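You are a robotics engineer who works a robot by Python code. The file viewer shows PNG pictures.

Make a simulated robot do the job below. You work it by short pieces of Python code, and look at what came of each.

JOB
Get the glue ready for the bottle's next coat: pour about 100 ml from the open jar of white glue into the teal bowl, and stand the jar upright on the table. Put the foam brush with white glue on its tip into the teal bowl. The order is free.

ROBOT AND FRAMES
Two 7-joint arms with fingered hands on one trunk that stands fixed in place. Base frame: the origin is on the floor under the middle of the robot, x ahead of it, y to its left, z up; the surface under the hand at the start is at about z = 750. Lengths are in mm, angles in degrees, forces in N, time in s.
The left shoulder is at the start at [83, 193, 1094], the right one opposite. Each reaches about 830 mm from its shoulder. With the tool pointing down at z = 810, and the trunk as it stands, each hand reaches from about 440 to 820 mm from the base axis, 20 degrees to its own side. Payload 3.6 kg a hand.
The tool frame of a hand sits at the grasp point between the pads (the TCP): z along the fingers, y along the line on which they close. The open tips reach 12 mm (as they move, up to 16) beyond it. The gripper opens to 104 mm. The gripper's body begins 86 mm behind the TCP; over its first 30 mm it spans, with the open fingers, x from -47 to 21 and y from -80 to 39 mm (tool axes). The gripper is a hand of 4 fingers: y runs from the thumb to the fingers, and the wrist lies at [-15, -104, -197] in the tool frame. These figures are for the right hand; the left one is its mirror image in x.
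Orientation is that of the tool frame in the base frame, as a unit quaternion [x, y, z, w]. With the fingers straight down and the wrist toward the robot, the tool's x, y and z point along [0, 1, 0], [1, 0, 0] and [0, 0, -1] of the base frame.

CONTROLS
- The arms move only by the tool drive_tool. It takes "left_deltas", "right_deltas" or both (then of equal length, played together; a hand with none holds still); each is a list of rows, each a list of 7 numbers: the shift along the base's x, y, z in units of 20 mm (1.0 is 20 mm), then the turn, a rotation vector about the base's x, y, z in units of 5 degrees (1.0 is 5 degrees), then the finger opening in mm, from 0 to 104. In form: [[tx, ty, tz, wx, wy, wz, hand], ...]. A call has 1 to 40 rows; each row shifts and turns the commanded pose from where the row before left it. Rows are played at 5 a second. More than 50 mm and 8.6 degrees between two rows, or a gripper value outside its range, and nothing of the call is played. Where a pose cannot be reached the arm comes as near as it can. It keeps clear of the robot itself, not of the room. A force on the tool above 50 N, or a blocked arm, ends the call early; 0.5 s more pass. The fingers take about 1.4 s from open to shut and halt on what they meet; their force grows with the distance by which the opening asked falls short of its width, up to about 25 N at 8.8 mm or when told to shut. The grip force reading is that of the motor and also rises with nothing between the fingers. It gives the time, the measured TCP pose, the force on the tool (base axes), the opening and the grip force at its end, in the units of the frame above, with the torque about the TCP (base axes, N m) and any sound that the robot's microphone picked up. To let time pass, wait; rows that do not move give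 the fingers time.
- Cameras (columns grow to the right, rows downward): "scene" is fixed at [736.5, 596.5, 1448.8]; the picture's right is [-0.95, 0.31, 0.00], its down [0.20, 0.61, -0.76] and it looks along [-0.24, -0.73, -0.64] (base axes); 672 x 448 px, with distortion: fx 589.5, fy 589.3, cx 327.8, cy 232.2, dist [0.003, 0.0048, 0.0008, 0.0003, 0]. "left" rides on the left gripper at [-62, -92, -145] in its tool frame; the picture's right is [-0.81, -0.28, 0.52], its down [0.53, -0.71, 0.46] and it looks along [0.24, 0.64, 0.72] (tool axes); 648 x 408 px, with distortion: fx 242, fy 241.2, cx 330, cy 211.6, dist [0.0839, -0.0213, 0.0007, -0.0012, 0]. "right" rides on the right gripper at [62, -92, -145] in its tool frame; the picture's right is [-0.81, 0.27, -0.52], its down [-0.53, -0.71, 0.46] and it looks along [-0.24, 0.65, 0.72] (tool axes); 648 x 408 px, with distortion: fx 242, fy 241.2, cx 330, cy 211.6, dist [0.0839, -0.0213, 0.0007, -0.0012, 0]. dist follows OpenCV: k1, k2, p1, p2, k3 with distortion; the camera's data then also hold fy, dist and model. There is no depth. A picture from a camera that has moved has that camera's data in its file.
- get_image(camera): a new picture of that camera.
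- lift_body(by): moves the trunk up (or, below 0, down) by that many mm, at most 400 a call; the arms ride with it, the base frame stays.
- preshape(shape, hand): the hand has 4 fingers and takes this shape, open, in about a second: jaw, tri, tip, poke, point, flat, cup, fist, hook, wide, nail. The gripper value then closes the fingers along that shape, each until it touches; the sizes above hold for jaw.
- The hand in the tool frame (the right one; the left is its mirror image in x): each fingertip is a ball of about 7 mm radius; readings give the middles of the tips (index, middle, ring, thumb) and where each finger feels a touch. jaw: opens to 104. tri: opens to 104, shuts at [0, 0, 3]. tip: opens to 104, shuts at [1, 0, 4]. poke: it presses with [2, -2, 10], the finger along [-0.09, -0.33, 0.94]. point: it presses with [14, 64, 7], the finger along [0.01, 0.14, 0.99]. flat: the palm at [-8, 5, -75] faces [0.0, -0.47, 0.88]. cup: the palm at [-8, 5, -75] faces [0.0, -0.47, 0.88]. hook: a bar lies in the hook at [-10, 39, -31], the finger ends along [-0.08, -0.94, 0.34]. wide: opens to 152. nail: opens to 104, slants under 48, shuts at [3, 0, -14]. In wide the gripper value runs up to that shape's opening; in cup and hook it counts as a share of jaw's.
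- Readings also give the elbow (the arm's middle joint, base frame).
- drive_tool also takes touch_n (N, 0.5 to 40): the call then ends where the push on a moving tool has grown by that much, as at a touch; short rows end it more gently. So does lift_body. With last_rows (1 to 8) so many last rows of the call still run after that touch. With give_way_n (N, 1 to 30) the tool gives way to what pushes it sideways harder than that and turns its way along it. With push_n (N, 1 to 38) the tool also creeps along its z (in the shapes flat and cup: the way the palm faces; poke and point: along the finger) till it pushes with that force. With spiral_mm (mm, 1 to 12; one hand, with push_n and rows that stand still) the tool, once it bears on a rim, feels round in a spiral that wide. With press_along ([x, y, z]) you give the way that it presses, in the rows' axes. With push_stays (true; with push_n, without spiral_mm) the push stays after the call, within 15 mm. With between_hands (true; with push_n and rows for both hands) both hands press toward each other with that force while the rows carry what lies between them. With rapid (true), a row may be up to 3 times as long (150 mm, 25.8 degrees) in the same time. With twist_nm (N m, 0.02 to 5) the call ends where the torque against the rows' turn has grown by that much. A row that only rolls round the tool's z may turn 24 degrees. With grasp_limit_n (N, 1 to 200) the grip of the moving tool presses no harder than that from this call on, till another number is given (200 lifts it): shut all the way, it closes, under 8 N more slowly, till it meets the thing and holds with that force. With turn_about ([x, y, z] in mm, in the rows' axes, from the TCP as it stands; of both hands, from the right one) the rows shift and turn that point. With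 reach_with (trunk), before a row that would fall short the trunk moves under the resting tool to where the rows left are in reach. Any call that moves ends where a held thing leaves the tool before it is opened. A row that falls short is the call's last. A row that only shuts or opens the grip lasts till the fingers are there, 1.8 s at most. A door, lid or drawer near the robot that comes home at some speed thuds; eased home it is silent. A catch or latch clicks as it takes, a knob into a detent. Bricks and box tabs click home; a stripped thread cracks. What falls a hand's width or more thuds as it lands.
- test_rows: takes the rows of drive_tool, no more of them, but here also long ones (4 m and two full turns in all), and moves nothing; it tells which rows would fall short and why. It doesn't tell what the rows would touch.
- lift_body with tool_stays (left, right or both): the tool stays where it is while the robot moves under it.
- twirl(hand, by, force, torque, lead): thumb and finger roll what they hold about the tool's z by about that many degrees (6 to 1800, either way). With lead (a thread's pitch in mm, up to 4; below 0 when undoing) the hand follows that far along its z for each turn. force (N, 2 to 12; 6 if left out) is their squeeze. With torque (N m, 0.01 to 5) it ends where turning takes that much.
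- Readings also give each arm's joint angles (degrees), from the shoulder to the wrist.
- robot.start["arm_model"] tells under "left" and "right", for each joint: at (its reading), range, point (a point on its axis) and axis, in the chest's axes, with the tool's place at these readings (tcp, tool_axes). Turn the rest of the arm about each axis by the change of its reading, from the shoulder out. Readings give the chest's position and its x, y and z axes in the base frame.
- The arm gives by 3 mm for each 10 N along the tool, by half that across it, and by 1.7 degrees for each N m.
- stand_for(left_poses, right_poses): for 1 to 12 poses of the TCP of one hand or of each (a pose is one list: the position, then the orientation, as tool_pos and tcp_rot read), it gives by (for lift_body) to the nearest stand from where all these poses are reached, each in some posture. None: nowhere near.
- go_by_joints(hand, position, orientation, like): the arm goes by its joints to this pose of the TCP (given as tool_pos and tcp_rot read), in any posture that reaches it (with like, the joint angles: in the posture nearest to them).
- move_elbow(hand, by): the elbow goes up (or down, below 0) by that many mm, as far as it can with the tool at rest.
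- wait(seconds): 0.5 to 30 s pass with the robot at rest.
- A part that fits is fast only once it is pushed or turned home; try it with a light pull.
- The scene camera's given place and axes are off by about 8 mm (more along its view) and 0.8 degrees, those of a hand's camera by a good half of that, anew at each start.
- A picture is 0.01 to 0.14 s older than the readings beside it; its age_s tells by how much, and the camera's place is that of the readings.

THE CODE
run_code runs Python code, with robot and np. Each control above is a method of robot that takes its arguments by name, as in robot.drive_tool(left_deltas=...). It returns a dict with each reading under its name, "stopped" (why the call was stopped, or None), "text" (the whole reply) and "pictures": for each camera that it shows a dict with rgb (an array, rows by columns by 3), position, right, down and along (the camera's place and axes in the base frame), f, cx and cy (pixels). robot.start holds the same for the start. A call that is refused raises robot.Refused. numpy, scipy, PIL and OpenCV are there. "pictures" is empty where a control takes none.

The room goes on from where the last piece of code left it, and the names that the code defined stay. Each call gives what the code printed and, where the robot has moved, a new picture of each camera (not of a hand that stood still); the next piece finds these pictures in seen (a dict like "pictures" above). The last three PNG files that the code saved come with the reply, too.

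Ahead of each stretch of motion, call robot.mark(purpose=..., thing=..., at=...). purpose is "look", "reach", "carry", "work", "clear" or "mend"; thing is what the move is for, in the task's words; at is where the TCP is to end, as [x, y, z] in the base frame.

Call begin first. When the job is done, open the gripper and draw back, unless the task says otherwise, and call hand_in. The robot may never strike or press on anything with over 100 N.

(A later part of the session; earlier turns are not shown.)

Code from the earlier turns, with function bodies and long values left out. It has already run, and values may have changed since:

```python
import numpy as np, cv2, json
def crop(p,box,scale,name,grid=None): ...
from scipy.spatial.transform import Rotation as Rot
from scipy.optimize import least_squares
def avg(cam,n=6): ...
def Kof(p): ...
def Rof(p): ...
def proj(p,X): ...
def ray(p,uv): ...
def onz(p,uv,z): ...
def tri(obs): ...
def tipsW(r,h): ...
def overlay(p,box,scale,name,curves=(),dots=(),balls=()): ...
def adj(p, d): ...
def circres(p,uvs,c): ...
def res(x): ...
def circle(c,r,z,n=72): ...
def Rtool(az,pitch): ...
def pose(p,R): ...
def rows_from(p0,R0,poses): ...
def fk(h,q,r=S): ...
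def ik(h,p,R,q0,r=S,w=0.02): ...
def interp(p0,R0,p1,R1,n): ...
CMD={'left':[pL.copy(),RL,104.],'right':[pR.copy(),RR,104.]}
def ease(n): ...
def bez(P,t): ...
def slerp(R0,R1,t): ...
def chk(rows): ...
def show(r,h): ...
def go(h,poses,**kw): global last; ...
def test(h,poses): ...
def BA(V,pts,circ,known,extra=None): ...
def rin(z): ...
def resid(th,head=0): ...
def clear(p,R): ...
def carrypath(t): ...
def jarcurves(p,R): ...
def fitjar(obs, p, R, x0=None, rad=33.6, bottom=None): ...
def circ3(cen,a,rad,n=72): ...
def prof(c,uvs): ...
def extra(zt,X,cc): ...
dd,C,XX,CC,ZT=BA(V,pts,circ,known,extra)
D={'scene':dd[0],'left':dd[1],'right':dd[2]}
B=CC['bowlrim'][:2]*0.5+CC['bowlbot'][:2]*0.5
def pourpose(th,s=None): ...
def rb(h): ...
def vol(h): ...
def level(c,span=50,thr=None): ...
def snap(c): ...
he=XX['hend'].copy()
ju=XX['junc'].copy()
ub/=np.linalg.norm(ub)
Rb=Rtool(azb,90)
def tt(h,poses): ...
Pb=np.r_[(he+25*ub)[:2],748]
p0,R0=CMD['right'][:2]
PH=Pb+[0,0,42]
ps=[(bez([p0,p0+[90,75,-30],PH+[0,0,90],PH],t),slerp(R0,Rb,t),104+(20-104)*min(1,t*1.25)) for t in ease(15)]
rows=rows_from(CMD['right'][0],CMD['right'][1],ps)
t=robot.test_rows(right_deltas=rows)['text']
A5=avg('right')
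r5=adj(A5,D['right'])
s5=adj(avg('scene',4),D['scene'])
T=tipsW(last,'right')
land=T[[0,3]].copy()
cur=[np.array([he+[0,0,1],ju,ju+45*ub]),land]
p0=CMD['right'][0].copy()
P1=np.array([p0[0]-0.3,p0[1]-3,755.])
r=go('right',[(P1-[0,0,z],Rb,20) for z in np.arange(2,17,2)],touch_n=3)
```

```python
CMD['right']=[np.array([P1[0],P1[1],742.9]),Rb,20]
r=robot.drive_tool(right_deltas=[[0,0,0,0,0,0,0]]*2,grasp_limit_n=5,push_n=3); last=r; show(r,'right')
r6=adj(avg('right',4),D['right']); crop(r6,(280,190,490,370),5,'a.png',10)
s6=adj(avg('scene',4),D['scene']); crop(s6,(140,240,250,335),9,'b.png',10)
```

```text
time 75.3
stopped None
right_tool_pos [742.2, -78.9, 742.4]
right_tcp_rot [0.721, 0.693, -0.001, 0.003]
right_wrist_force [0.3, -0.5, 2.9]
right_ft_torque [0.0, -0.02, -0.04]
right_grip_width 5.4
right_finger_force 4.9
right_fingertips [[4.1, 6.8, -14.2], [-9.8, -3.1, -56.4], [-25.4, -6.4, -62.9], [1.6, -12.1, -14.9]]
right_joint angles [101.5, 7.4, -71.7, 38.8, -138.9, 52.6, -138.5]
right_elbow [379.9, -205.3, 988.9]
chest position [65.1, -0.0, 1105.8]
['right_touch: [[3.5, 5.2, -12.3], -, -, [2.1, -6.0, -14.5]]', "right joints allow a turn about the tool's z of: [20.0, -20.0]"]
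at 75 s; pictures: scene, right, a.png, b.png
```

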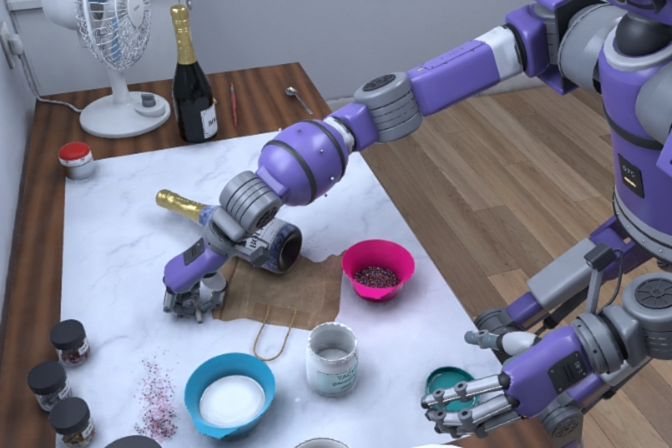

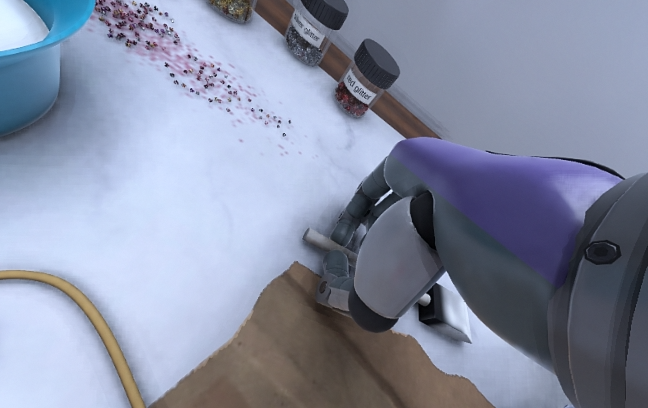

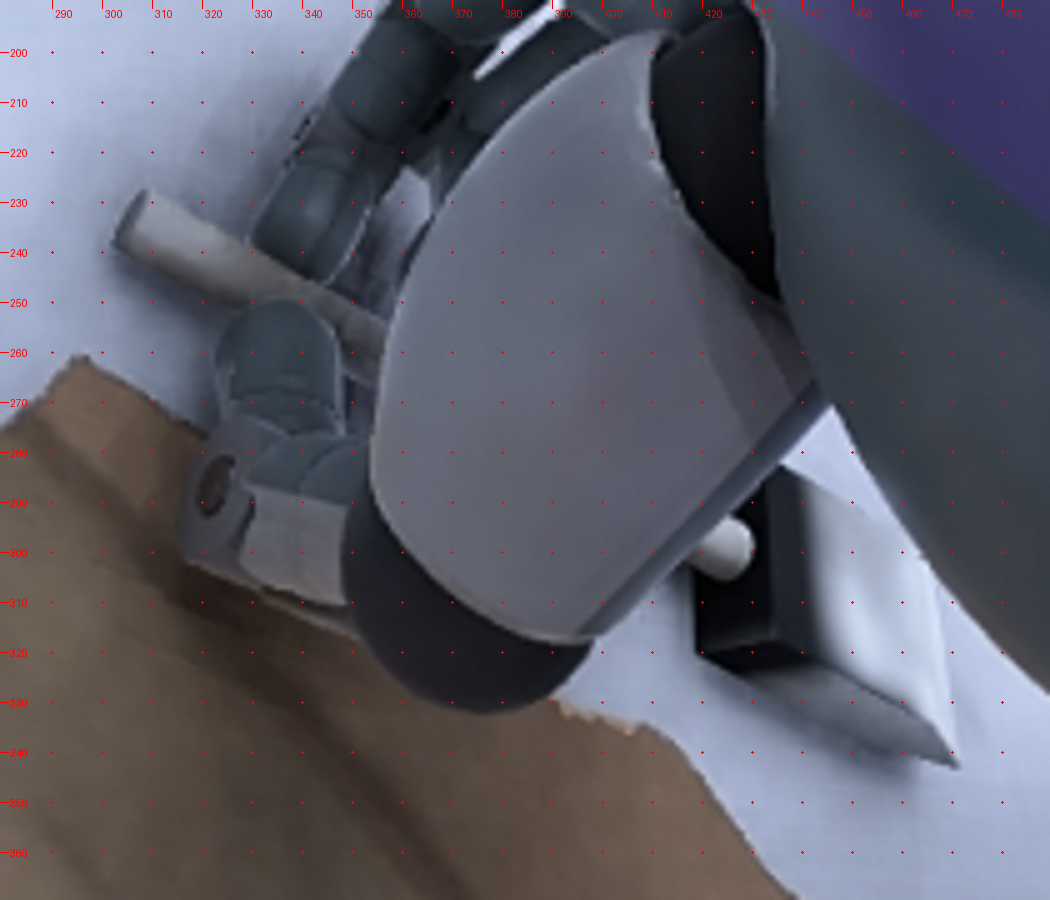

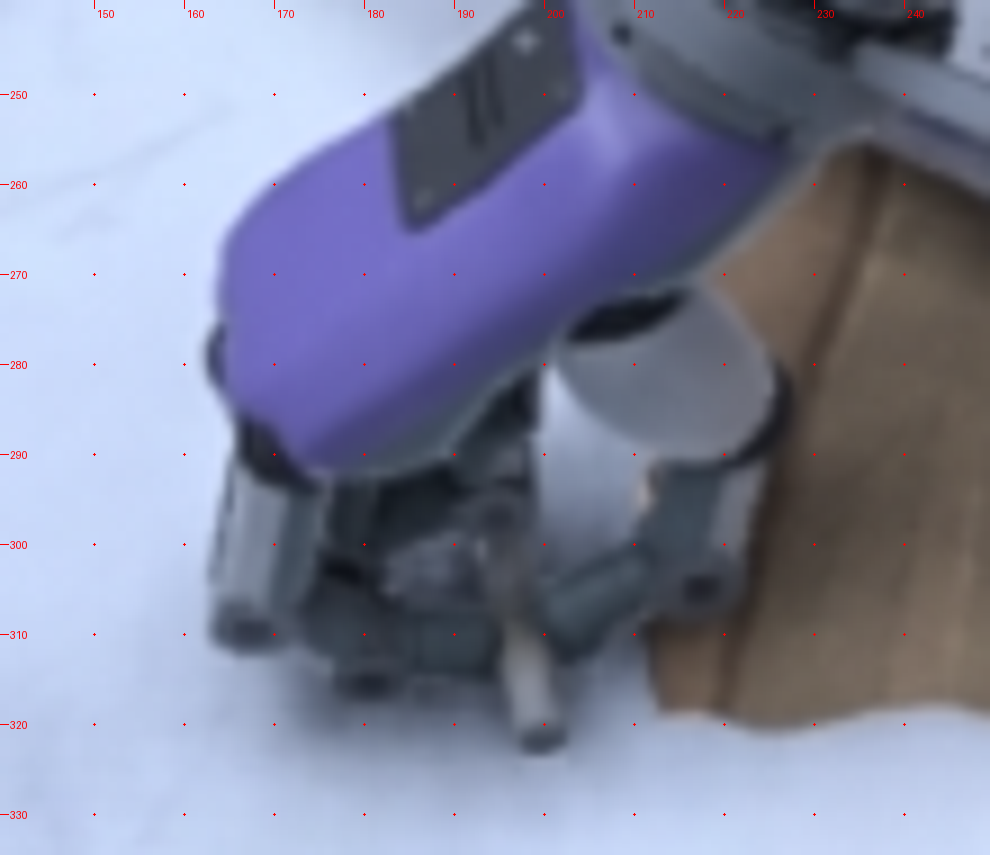

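```python
p0=np.array([P1[0],P1[1],742.0]); CMD['right']=[p0.copy(),Rb,0]
robot.mark(purpose='carry',thing='foam brush',at=[float(B[0]),float(B[1]+72),812.])
r=go('right',[(p0+[0,0,z],Rb,0) for z in (5,13,21,29,37,45,52)]); show(r,'right')
r7=adj(avg('right',4),D['right']); crop(r7,(280,190,490,400),5,'a.png',10)
s7=adj(avg('scene',4),D['scene']); crop(s7,(140,215,250,335),8,'b.png',10)
l7=adj(avg('left',4),D['left']); crop(l7,(470,240,630,390),6,'c.png',10)
```

```text
time 77.2
stopped None
right_tool_pos [741.1, -78.0, 793.0]
right_tcp_rot [0.722, 0.692, -0.001, 0.001]
right_wrist_force [0.3, -1.2, -0.2]
right_ft_torque [-0.02, -0.01, -0.01]
right_grip_width 5.0
right_finger_force 4.8
right_fingertips [[3.2, 8.4, -13.0], [-8.5, -3.6, -56.6], [-24.8, -4.9, -63.7], [1.6, -12.1, -14.9]]
right_joint angles [105.1, 10.9, -71.3, 47.1, -137.3, 59.8, -137.1]
right_elbow [383.0, -224.5, 1009.6]
chest position [65.4, -0.0, 1105.8]
['right_touch: [[2.9, 1.8, -12.0], -, -, [3.5, -6.2, -12.7]]', "right joints allow a turn about the tool's z of: [30.0, -20.0]"]
at 77 s; pictures: scene, right, a.png, b.png, c.png
```

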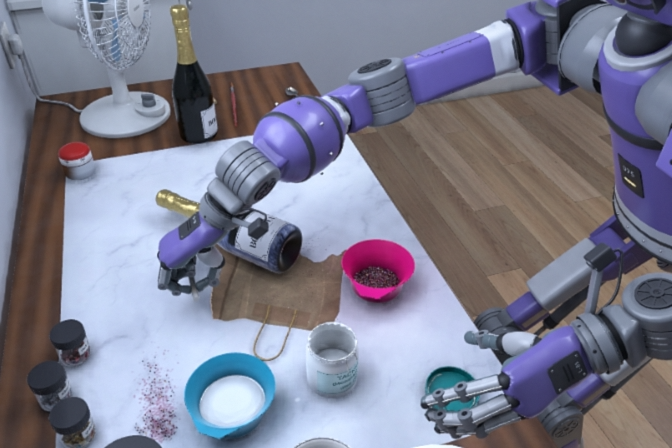

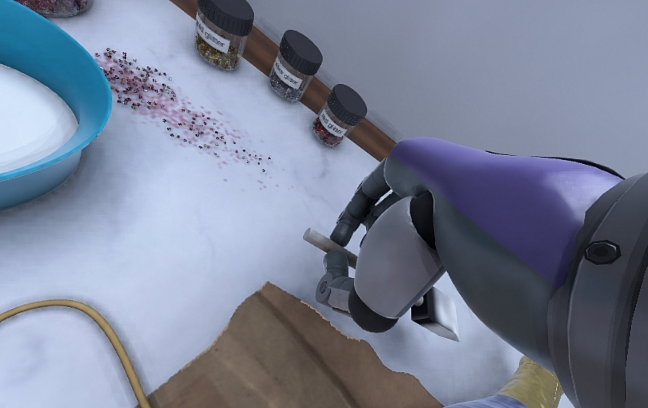

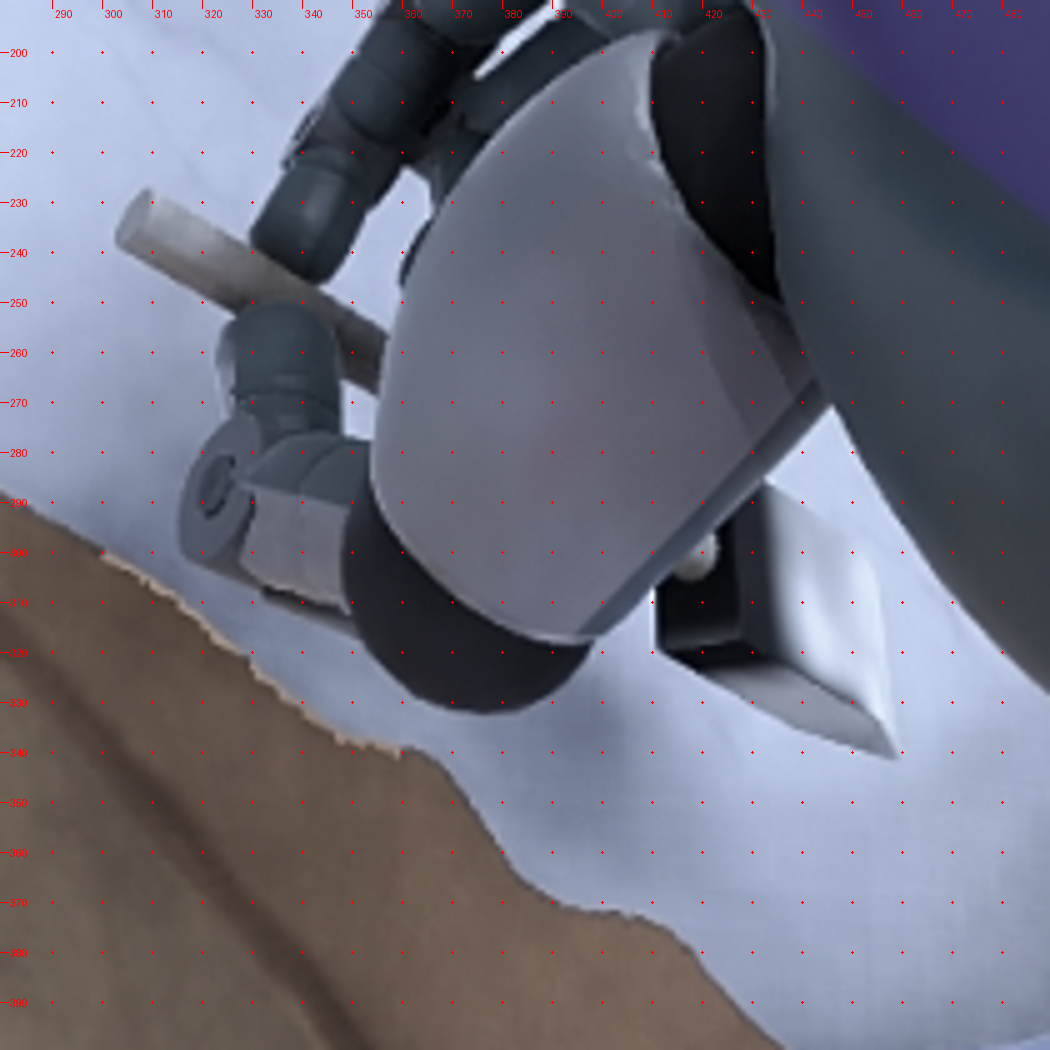

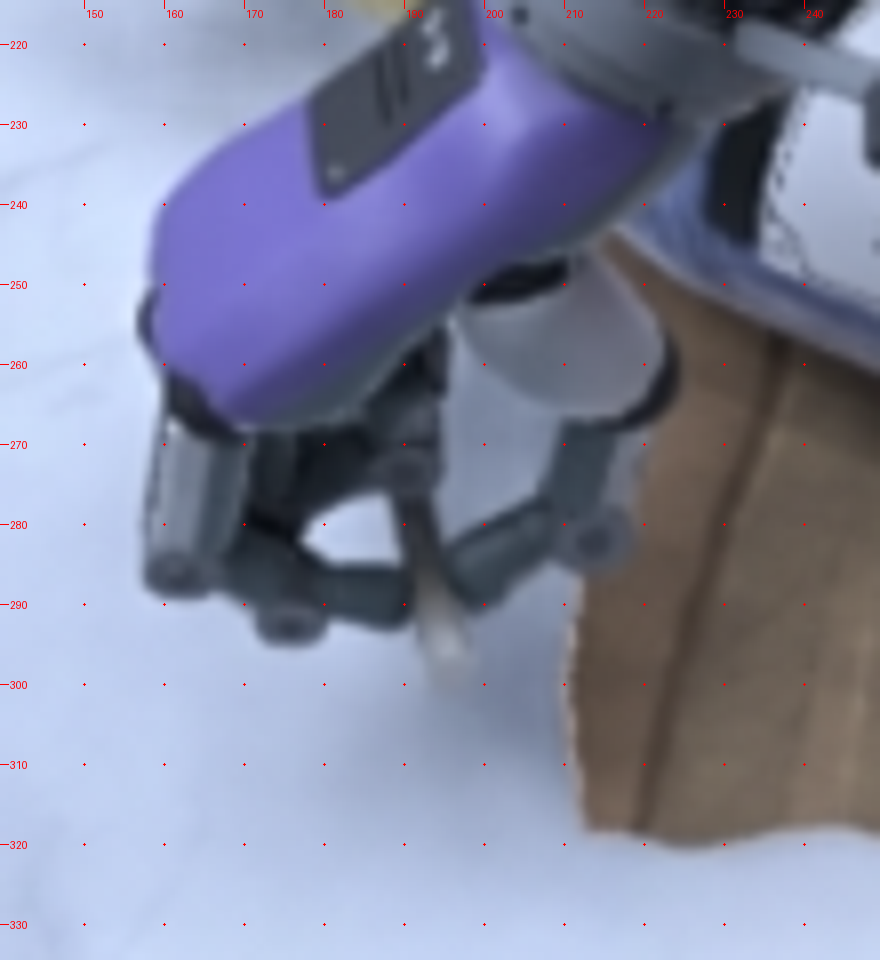

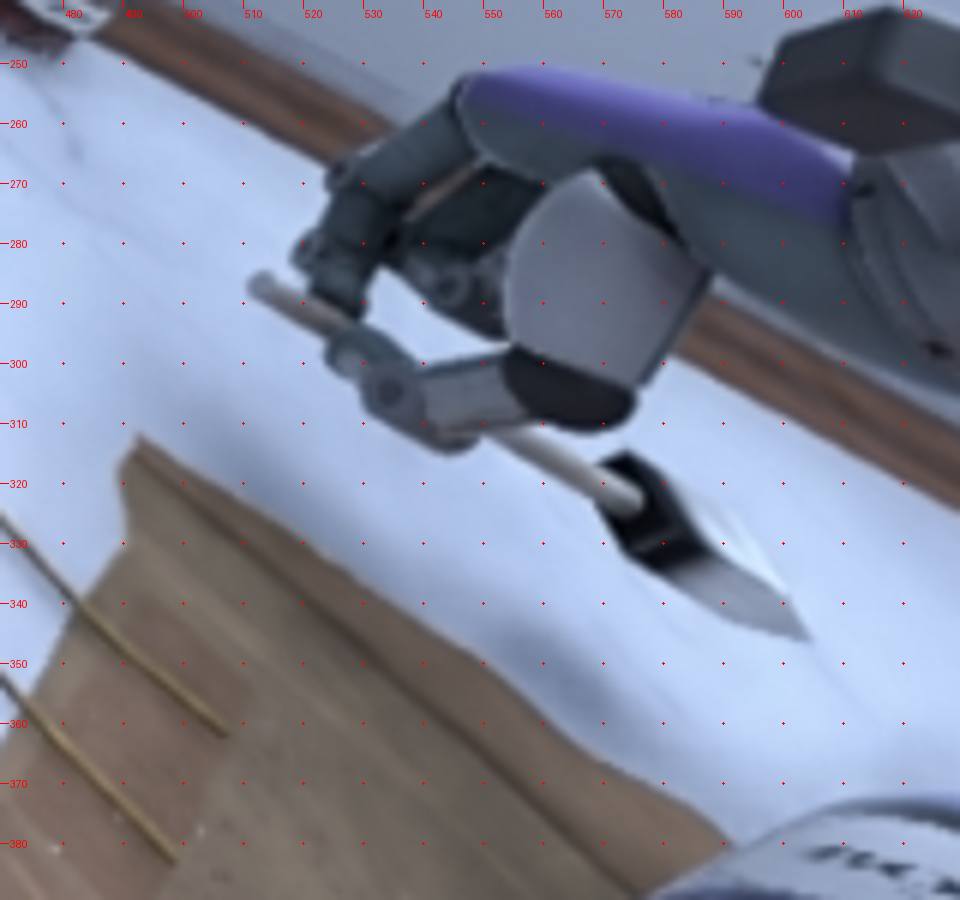

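```python
pr=np.array(last['right_tool_pos']);Rr=Rot.from_quat(last['right_tcp_rot'])
toT=lambda X:Rr.inv().apply(X-pr)
X,e=tri([(r7,(305.7,233.2)),(l7,(513,287)),(s7,(196,298))]); print('end',toT(X).round(1),e)
X,e=tri([(r7,(459.3,341.5)),(l7,(604.5,346.3))]); print('tipnear',toT(X).round(1),e)
X,e=tri([(r7,(419,300)),(l7,(574,322.5))]); print('junc',toT(X).round(1),e)
p6=np.array([742.2,-78.9,742.4]);R6=Rot.from_quat([0.721,0.693,-0.001,0.003])
print('on table: tipnear',R6.inv().apply(onz(r6,[(471.5,343)],756.5)[0]-p6).round(1),'end',R6.inv().apply(onz(r6,[(305.7,233.4)],754)[0]-p6).round(1),'junc',R6.inv().apply(onz(r6,[(426,299)],756.5)[0]-p6).round(1))
t0=R6.inv().apply(onz(r6,[(471.5,343)],756.5)[0]-p6); piv=np.array([3,-2,-12.])
def f(x): return proj(r7,Rr.apply(Rot.from_rotvec(np.radians([0,x[0],x[1]])).apply(t0-piv)+piv)+pr)[0]-[459.3,341.5]
s=least_squares(f,[0,0]); print(s.x,s.fun,(Rot.from_rotvec(np.radians([0,*s.x])).apply(t0-piv)+piv).round(1))
```

```text
end [ 26.7  -2.5 -10.3] [array([-2.5,  2.2]), array([ 1.4, -0.2]), array([-0.9,  0.6])]
tipnear [-128.5   -4.6   -0.6] [array([-3.6, -1.7]), array([2.5, 0.5])]
junc [-84.    8.4  -2.1] [array([-2. , -1.4]), array([1.5, 0.6])]
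on table: tipnear [-126.1   -8.7  -13.4] end [ 27.9  -1.5 -11.8] junc [-78.9   3.4 -13.6]
[ 3.55696512 -0.71281288] [-1.13686838e-13  0.00000000e+00] [-126.    -7.1   -5.4]
at 77 s; pictures: none, as the robot has not moved
```

```python
endT=np.array([27.5,-2,-11.5]); tipT=np.array([-124.,6,-4]); uT=(tipT-endT)/np.linalg.norm(tipT-endT)
wT=np.array([0,1.,0]); wT-=wT@uT*uT; wT/=np.linalg.norm(wT); nT=np.cross(uT,wT)
brT=[endT+s*uT+3.8*(np.cos(a)*wT+np.sin(a)*nT) for s in np.arange(0,107,3) for a in np.radians([0,90,180,270])]
brT+=[tipT-s*uT+w*wT+n*min(6.3,s*0.42)*nT for s in np.arange(0,45,4) for w in (-13,0,13) for n in (-1,1)]
brT=np.array(brT)
ZF2=752.5
hs=np.arange(0,49.5,1.5); bowlP=np.concatenate([circle(B,rb(h)+(0.6 if h>48 else 0),ZF2+h,150) for h in hs])
from scipy.spatial import cKDTree
kd=cKDTree(bowlP)
def Rbrush(hd,slope,roll):
    h,s=np.radians([hd,slope]); u=np.array([np.cos(h)*np.cos(s),np.sin(h)*np.cos(s),-np.sin(s)]); w=np.array([-np.sin(h),np.cos(h),0]); n=np.cross(u,w)
    R=Rot.from_matrix(np.c_[u,w,n]@np.c_[uT,wT,nT].T)
    return Rot.from_rotvec(u*np.radians(roll))*R
HD=-86; uh=np.array([np.cos(np.radians(HD)),np.sin(np.radians(HD)),0])
for roll in (10,14,18):
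    RP=Rbrush(HD,31,roll); tipF=np.r_[B,ZF2+13*np.sin(np.radians(roll))]+27*uh; PF=tipF-RP.apply(tipT)
    p0,R0=CMD['right'][:2]; tip0=p0+R0.apply(tipT)
    ps=[]
    for t in ease(20):
        tp=bez([tip0,tip0+[-3,70,50],tipF+[2,-70,125],tipF+[0,0,85],tipF+[0,0,9]],t); R=slerp(R0,RP,min(1,t/0.9)); ps.append((tp-R.apply(tipT),R,0))
    print(roll,PF.round(1),'wrist',(RP.apply([-15,-104,-197])+PF).round(),'final gap',kd.query(RP.apply(brT)+PF)[0].min().round(1))
    print([float(kd.query(R.apply(brT)+p)[0].min().round()) for p,R,_ in ps]); print([p.round().tolist() for p,_,_ in ps[::2]])
    test('right',ps+[(PF,RP,0),(PF,RP,20),(PF+[0,0,40],RP,20)])
```

```text
10 [716. 206. 810.] wrist [586. 106. 961.] final gap 0.6
[115.0, 110.0, 101.0, 90.0, 78.0, 69.0, 68.0, 73.0, 72.0, 63.0, 51.0, 37.0, 26.0, 18.0, 17.0, 15.0, 13.0, 12.0, 10.0, 8.0]
[[742.0, -76.0, 796.0], [741.0, -61.0, 808.0], [738.0, -28.0, 830.0], [734.0, 24.0, 855.0], [729.0, 85.0, 874.0], [723.0, 140.0, 881.0], [719.0, 179.0, 873.0], [717.0, 198.0, 856.0], [716.0, 205.0, 835.0], [716.0, 206.0, 821.0]]
(np.float64(40.0), np.float64(2.6), 23)
every row is in reach
right fingertips at the last pose, as now bent (base frame): [[722.0, 202.0, 864.0], [706.0, 171.0, 894.0], [703.0, 153.0, 892.0], [703.0, 201.0, 862.0]]
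14 [716.7 205.9 811.1] wrist [574. 110. 954.] final gap 1.2
[115.0, 110.0, 101.0, 90.0, 78.0, 69.0, 69.0, 73.0, 72.0, 63.0, 51.0, 37.0, 26.0, 18.0, 17.0, 15.0, 13.0, 12.0, 10.0, 9.0]
[[742.0, -76.0, 796.0], [741.0, -61.0, 808.0], [739.0, -28.0, 830.0], [735.0, 24.0, 856.0], [729.0, 84.0, 875.0], [724.0, 140.0, 881.0], [720.0, 179.0, 874.0], [718.0, 198.0, 857.0], [717.0, 205.0, 836.0], [717.0, 206.0, 822.0]]
(np.float64(40.0), np.float64(2.7), 23)
every row is in reach
right fingertips at the last pose, as now bent (base frame): [[722.0, 201.0, 865.0], [702.0, 171.0, 894.0], [699.0, 154.0, 892.0], [702.0, 201.0, 862.0]]
18 [717.4 205.9 812.2] wrist [563. 115. 946.] final gap 2.0
[115.0, 110.0, 101.0, 90.0, 78.0, 69.0, 69.0, 74.0, 73.0, 63.0, 51.0, 38.0, 27.0, 18.0, 18.0, 16.0, 13.0, 12.0, 11.0, 10.0]
[[742.0, -76.0, 796.0], [741.0, -61.0, 808.0], [739.0, -28.0, 831.0], [735.0, 24.0, 856.0], [730.0, 84.0, 876.0], [725.0, 140.0, 882.0], [721.0, 179.0, 875.0], [718.0, 198.0, 858.0], [717.0, 205.0, 837.0], [717.0, 206.0, 823.0]]
(np.float64(40.0), np.float64(2.9), 23)
every row is in reach
right fingertips at the last pose, as now bent (base frame): [[722.0, 201.0, 867.0], [699.0, 171.0, 894.0], [695.0, 154.0, 892.0], [702.0, 201.0, 862.0]]
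at 77 s; pictures: scene
```

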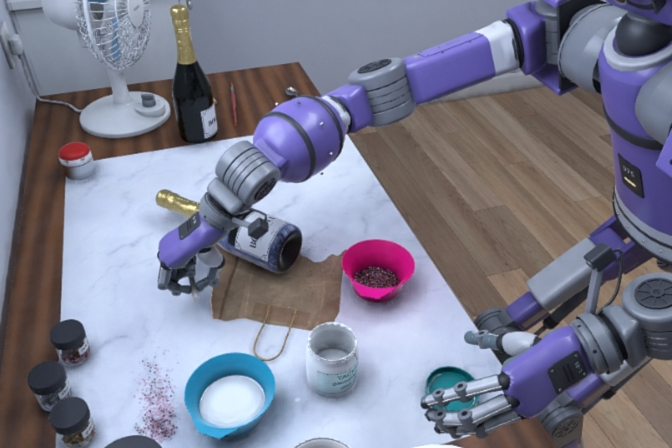

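```python
roll=13
RP=Rbrush(HD,31,roll); tipF=np.r_[B,ZF2+13*np.sin(np.radians(roll))]+27*uh; PF=tipF-RP.apply(tipT)
p0,R0=CMD['right'][:2]; tip0=p0+R0.apply(tipT)
ps=[]
for t in ease(20):
    tp=bez([tip0,tip0+[-3,70,50],tipF+[2,-70,122],tipF+[0,0,88],tipF+[0,0,24]],t); R=slerp(R0,RP,min(1,t/0.92)); ps.append((tp-R.apply(tipT),R,0))
print([float(kd.query(R.apply(brT)+p)[0].min().round()) for p,R,_ in ps])
rows=rows_from(CMD['right'][0],CMD['right'][1],ps); t=robot.test_rows(right_deltas=rows)['text']; print(t); assert 'every row' in t
robot.mark(purpose='carry',thing='foam brush',at=[float(v) for v in PF])
r=go('right',ps); show(r,'right'); print(ps[-1][0])
pr=np.array(last['right_tool_pos']);Rr=Rot.from_quat(last['right_tcp_rot'])
r8=adj(avg('right',4),D['right']); s8=adj(avg('scene',4),D['scene']); l8=adj(avg('left',4),D['left'])
cur=[Rr.apply([endT,tipT])+pr,Rr.apply([tipT-13*wT,tipT+13*wT])+pr,circle(B,58.7,802),circle(B,rb(18),771)]
overlay(r8,(270,180,530,408),4,'a.png',cur); overlay(s8,(165,330,300,448),7,'b.png',cur); overlay(l8,(350,170,470,300),7,'c.png',cur)
```

```text
[115.0, 110.0, 101.0, 90.0, 78.0, 68.0, 68.0, 72.0, 72.0, 63.0, 52.0, 40.0, 31.0, 24.0, 22.0, 20.0, 18.0, 16.0, 14.0, 14.0]
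every row is in reach
right fingertips at the last pose, as now bent (base frame): [[722.0, 202.0, 849.0], [703.0, 171.0, 878.0], [700.0, 154.0, 876.0], [702.0, 201.0, 846.0]]
time 81.4
stopped None
right_tool_pos [717.7, 205.5, 834.5]
right_tcp_rot [0.698, 0.665, 0.241, -0.111]
right_wrist_force [0.2, 0.2, 0.4]
right_ft_torque [-0.01, 0.01, 0.0]
right_grip_width 5.1
right_finger_force 4.9
right_fingertips [[3.2, 8.4, -13.0], [-8.5, -3.6, -56.6], [-24.8, -4.9, -63.7], [3.4, -11.4, -14.7]]
right_joint angles [108.7, -14.4, -87.0, 33.7, -138.6, 36.2, -98.2]
right_elbow [370.0, -90.5, 1027.2]
chest position [65.4, -0.4, 1105.6]
['right_touch: [[2.6, 4.1, -12.4], -, -, [2.7, -6.8, -13.8]]', "right joints allow a turn about the tool's z of: [10.0, -20.0]"]
[716.55608949 205.96085713 834.82648017]
at 81 s; pictures: scene, right, a.png, b.png, c.png
```

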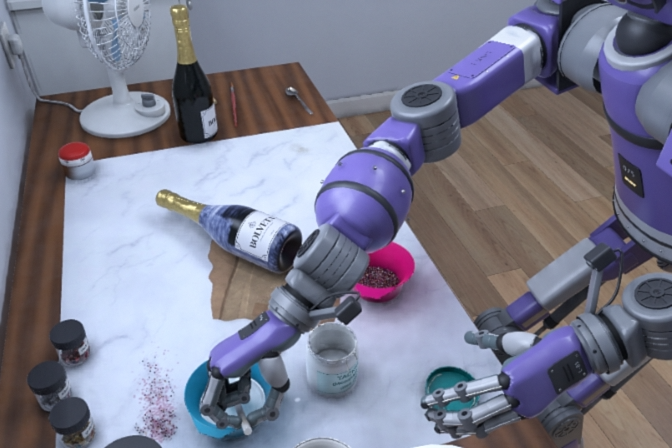

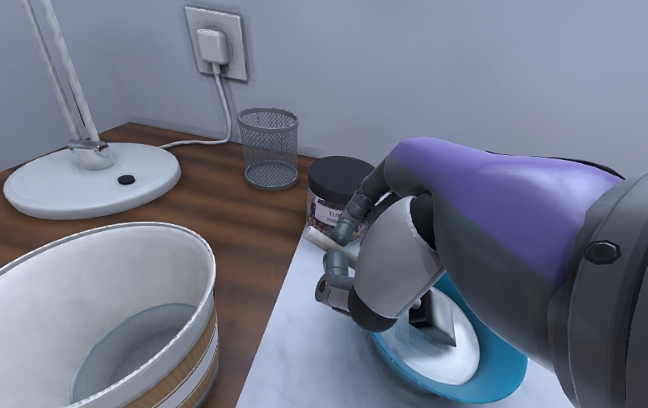

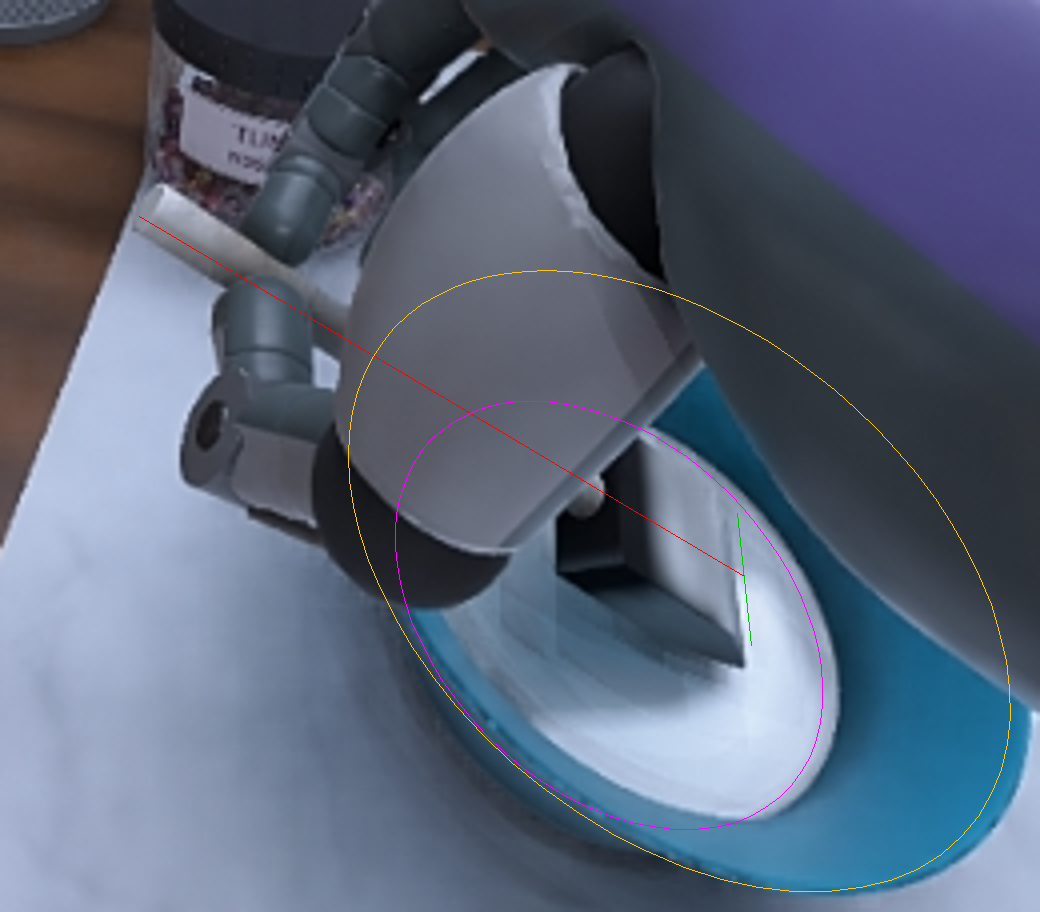

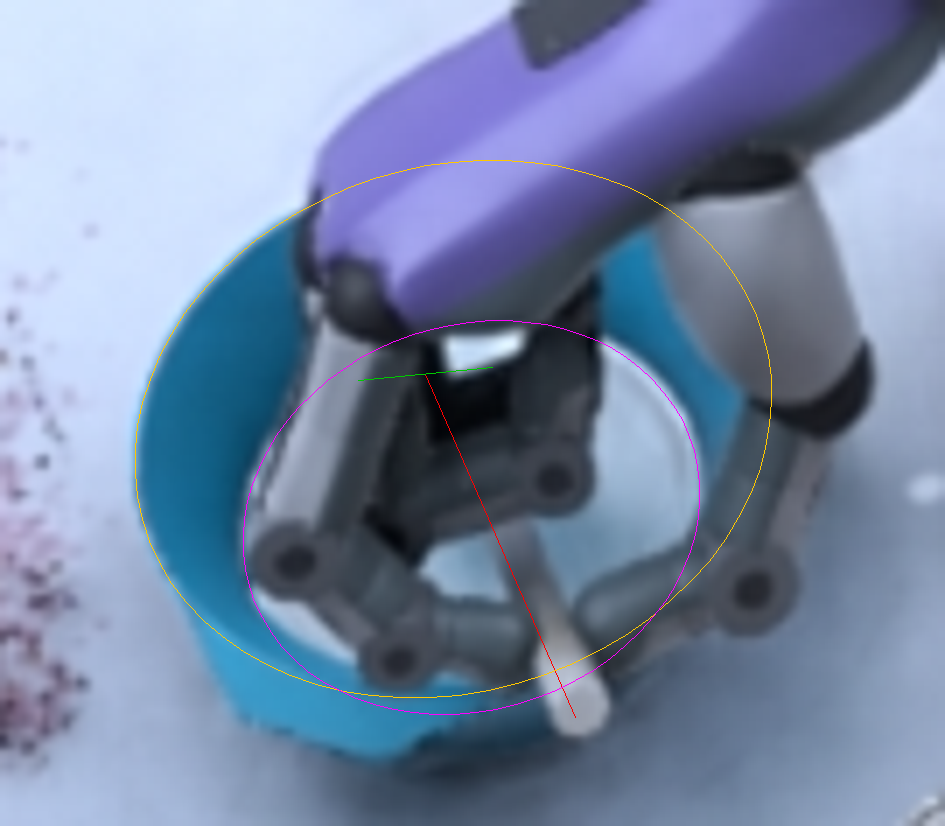

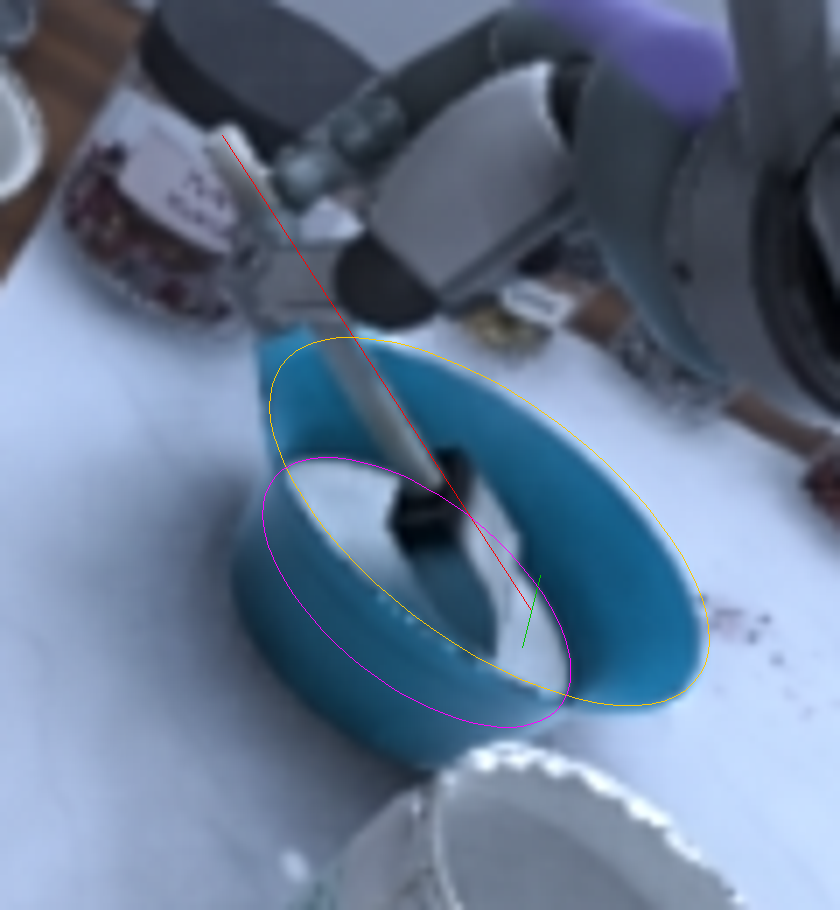

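```python
p0=CMD['right'][0].copy(); PF2=PF+[0,-2.5,1.0]
r=go('right',[(p0+(PF2-p0)*t,RP,0) for t in ease(7)],touch_n=3); show(r,'right'); print(PF2)
pr=np.array(last['right_tool_pos']);Rr=Rot.from_quat(last['right_tcp_rot'])
r8=adj(avg('right',4),D['right']); s8=adj(avg('scene',4),D['scene']); l8=adj(avg('left',4),D['left'])
print('gap',kd.query(Rr.apply(brT[:144])+pr)[0].min())
crop(r8,(270,180,550,408),4,'a.png'); crop(s8,(165,330,300,448),7,'b.png'); crop(l8,(350,170,470,300),7,'c.png')
```

```text
time 83.1
stopped None
right_tool_pos [716.7, 204.3, 812.0]
right_tcp_rot [0.698, 0.665, 0.241, -0.111]
right_wrist_force [-0.3, 0.5, -0.4]
right_ft_torque [0.01, -0.02, 0.0]
right_grip_width 4.5
right_finger_force 5.2
right_fingertips [[3.9, 7.7, -14.1], [-8.5, -3.6, -56.6], [-24.8, -4.9, -63.7], [3.4, -11.4, -14.7]]
right_joint angles [106.6, -15.6, -87.8, 30.3, -139.3, 33.2, -98.2]
right_elbow [364.0, -79.2, 1015.6]
chest position [65.4, -0.4, 1105.6]
['right_touch: [[2.6, 1.9, -12.4], -, -, [2.4, -5.5, -12.8]]', "right joints allow a turn about the tool's z of: [10.0, -20.0]"]
[716.55608949 203.46085713 811.82648017]
gap 2.879729138300157
at 83 s; pictures: scene, right, a.png, b.png, c.png
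```

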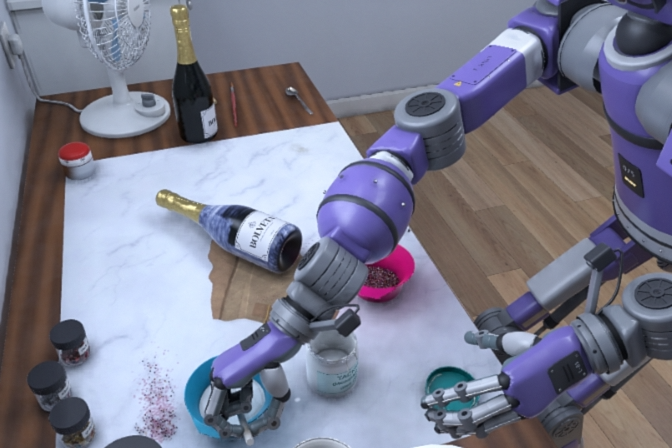

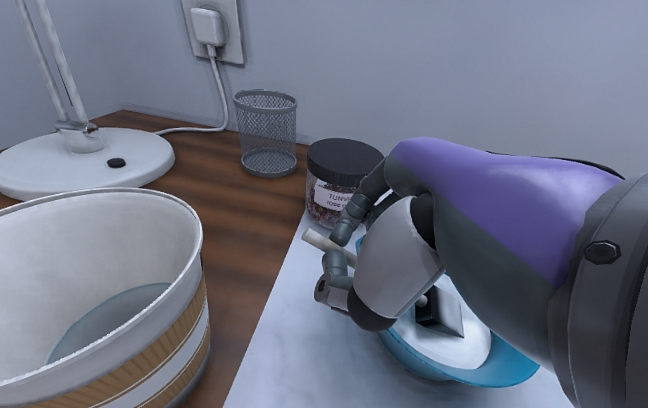

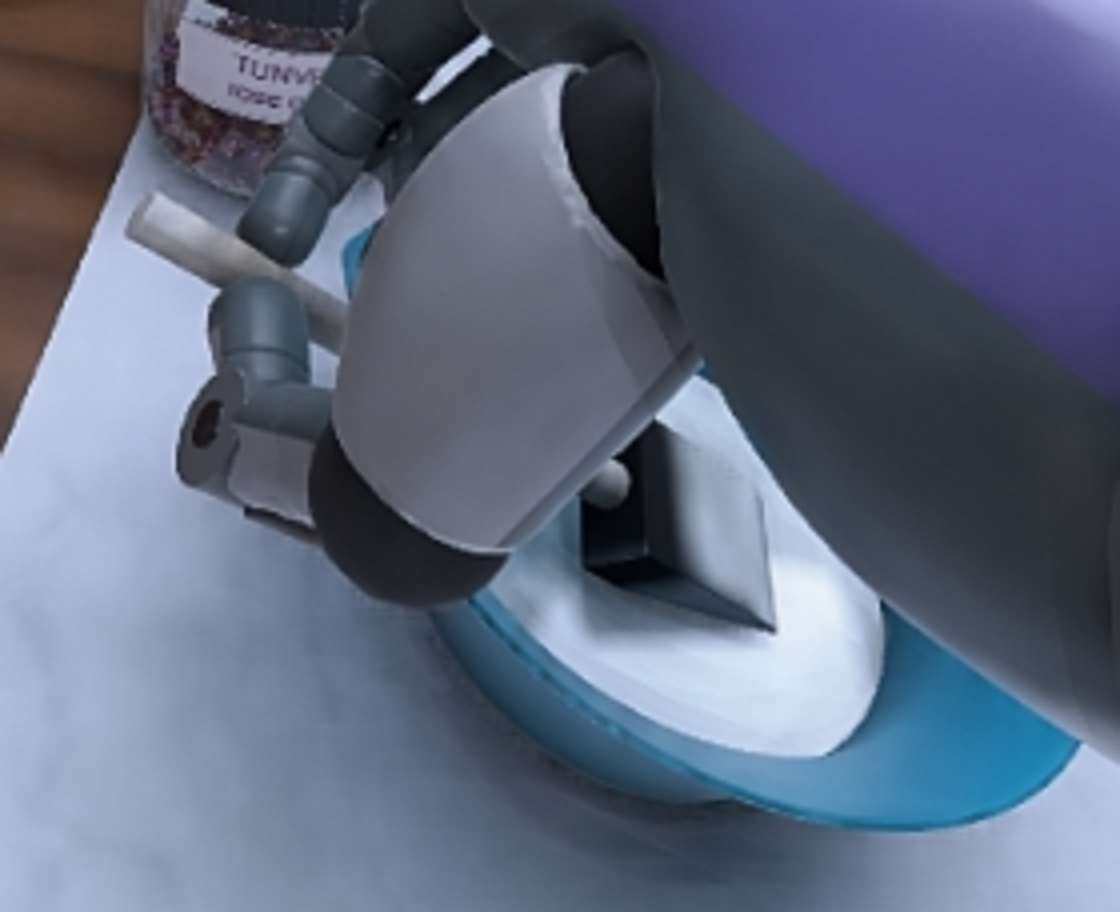

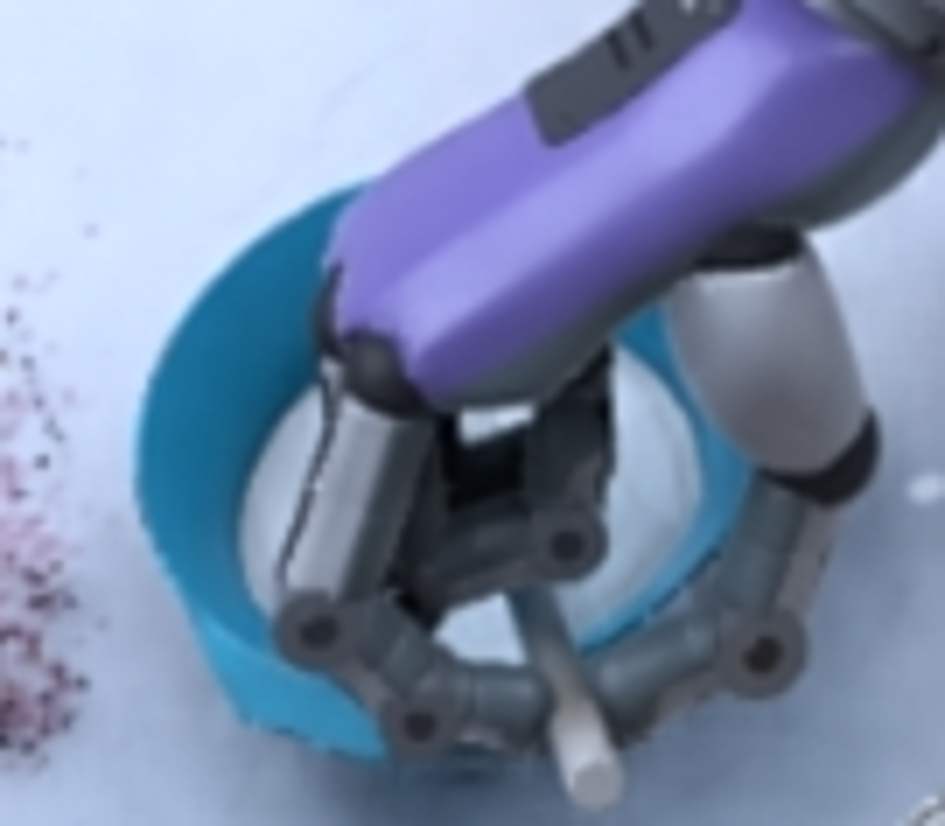

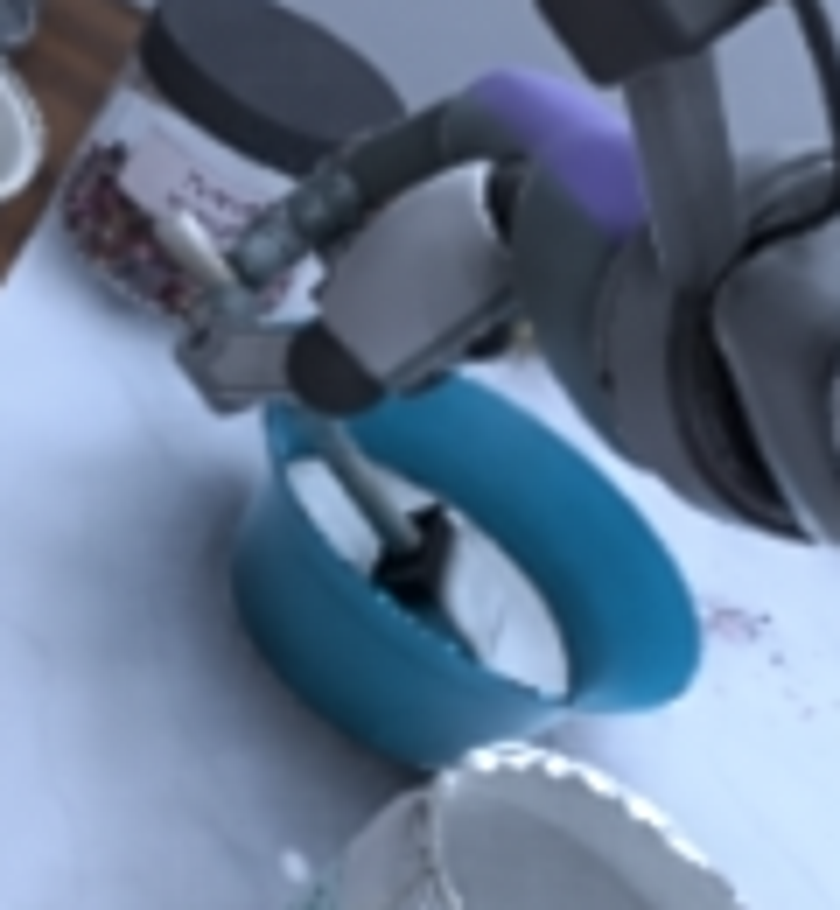

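```python
p0=CMD['right'][0].copy(); P2=p0+[0,-1,-4]
r=go('right',[(p0+(P2-p0)*0.5,RP,0),(P2,RP,0)])
REST=np.array([590,-90,960.])
robot.mark(purpose='clear',thing='foam brush',at=[float(v) for v in REST])
r=go('right',[(P2,RP,26),(P2,RP,26)]); show(r,'right')
r8=adj(avg('right',3),D['right']); s8=adj(avg('scene',3),D['scene']); l8=adj(avg('left',3),D['left'])
crop(r8,(270,180,550,408),4,'a.png'); crop(s8,(165,330,300,448),7,'b.png'); crop(l8,(350,170,470,300),7,'c.png')
```

```text
time 85.3
stopped None
right_tool_pos [716.5, 202.3, 806.6]
right_tcp_rot [0.698, 0.665, 0.241, -0.111]
right_wrist_force [-0.7, 0.1, 0.6]
right_ft_torque [0.02, -0.01, 0.0]
right_grip_width 26.4
right_finger_force 0.0
right_fingertips [[2.0, 19.7, -13.5], [-9.1, -4.2, -48.0], [-24.6, -7.7, -56.2], [2.4, -20.2, -14.8]]
right_joint angles [106.2, -15.7, -88.1, 30.0, -139.6, 32.7, -98.0]
right_elbow [364.4, -79.7, 1011.4]
chest position [65.4, -0.4, 1105.6]
["right joints allow a turn about the tool's z of: [10.0, -20.0]"]
at 85 s; pictures: scene, right, a.png, b.png, c.png
```

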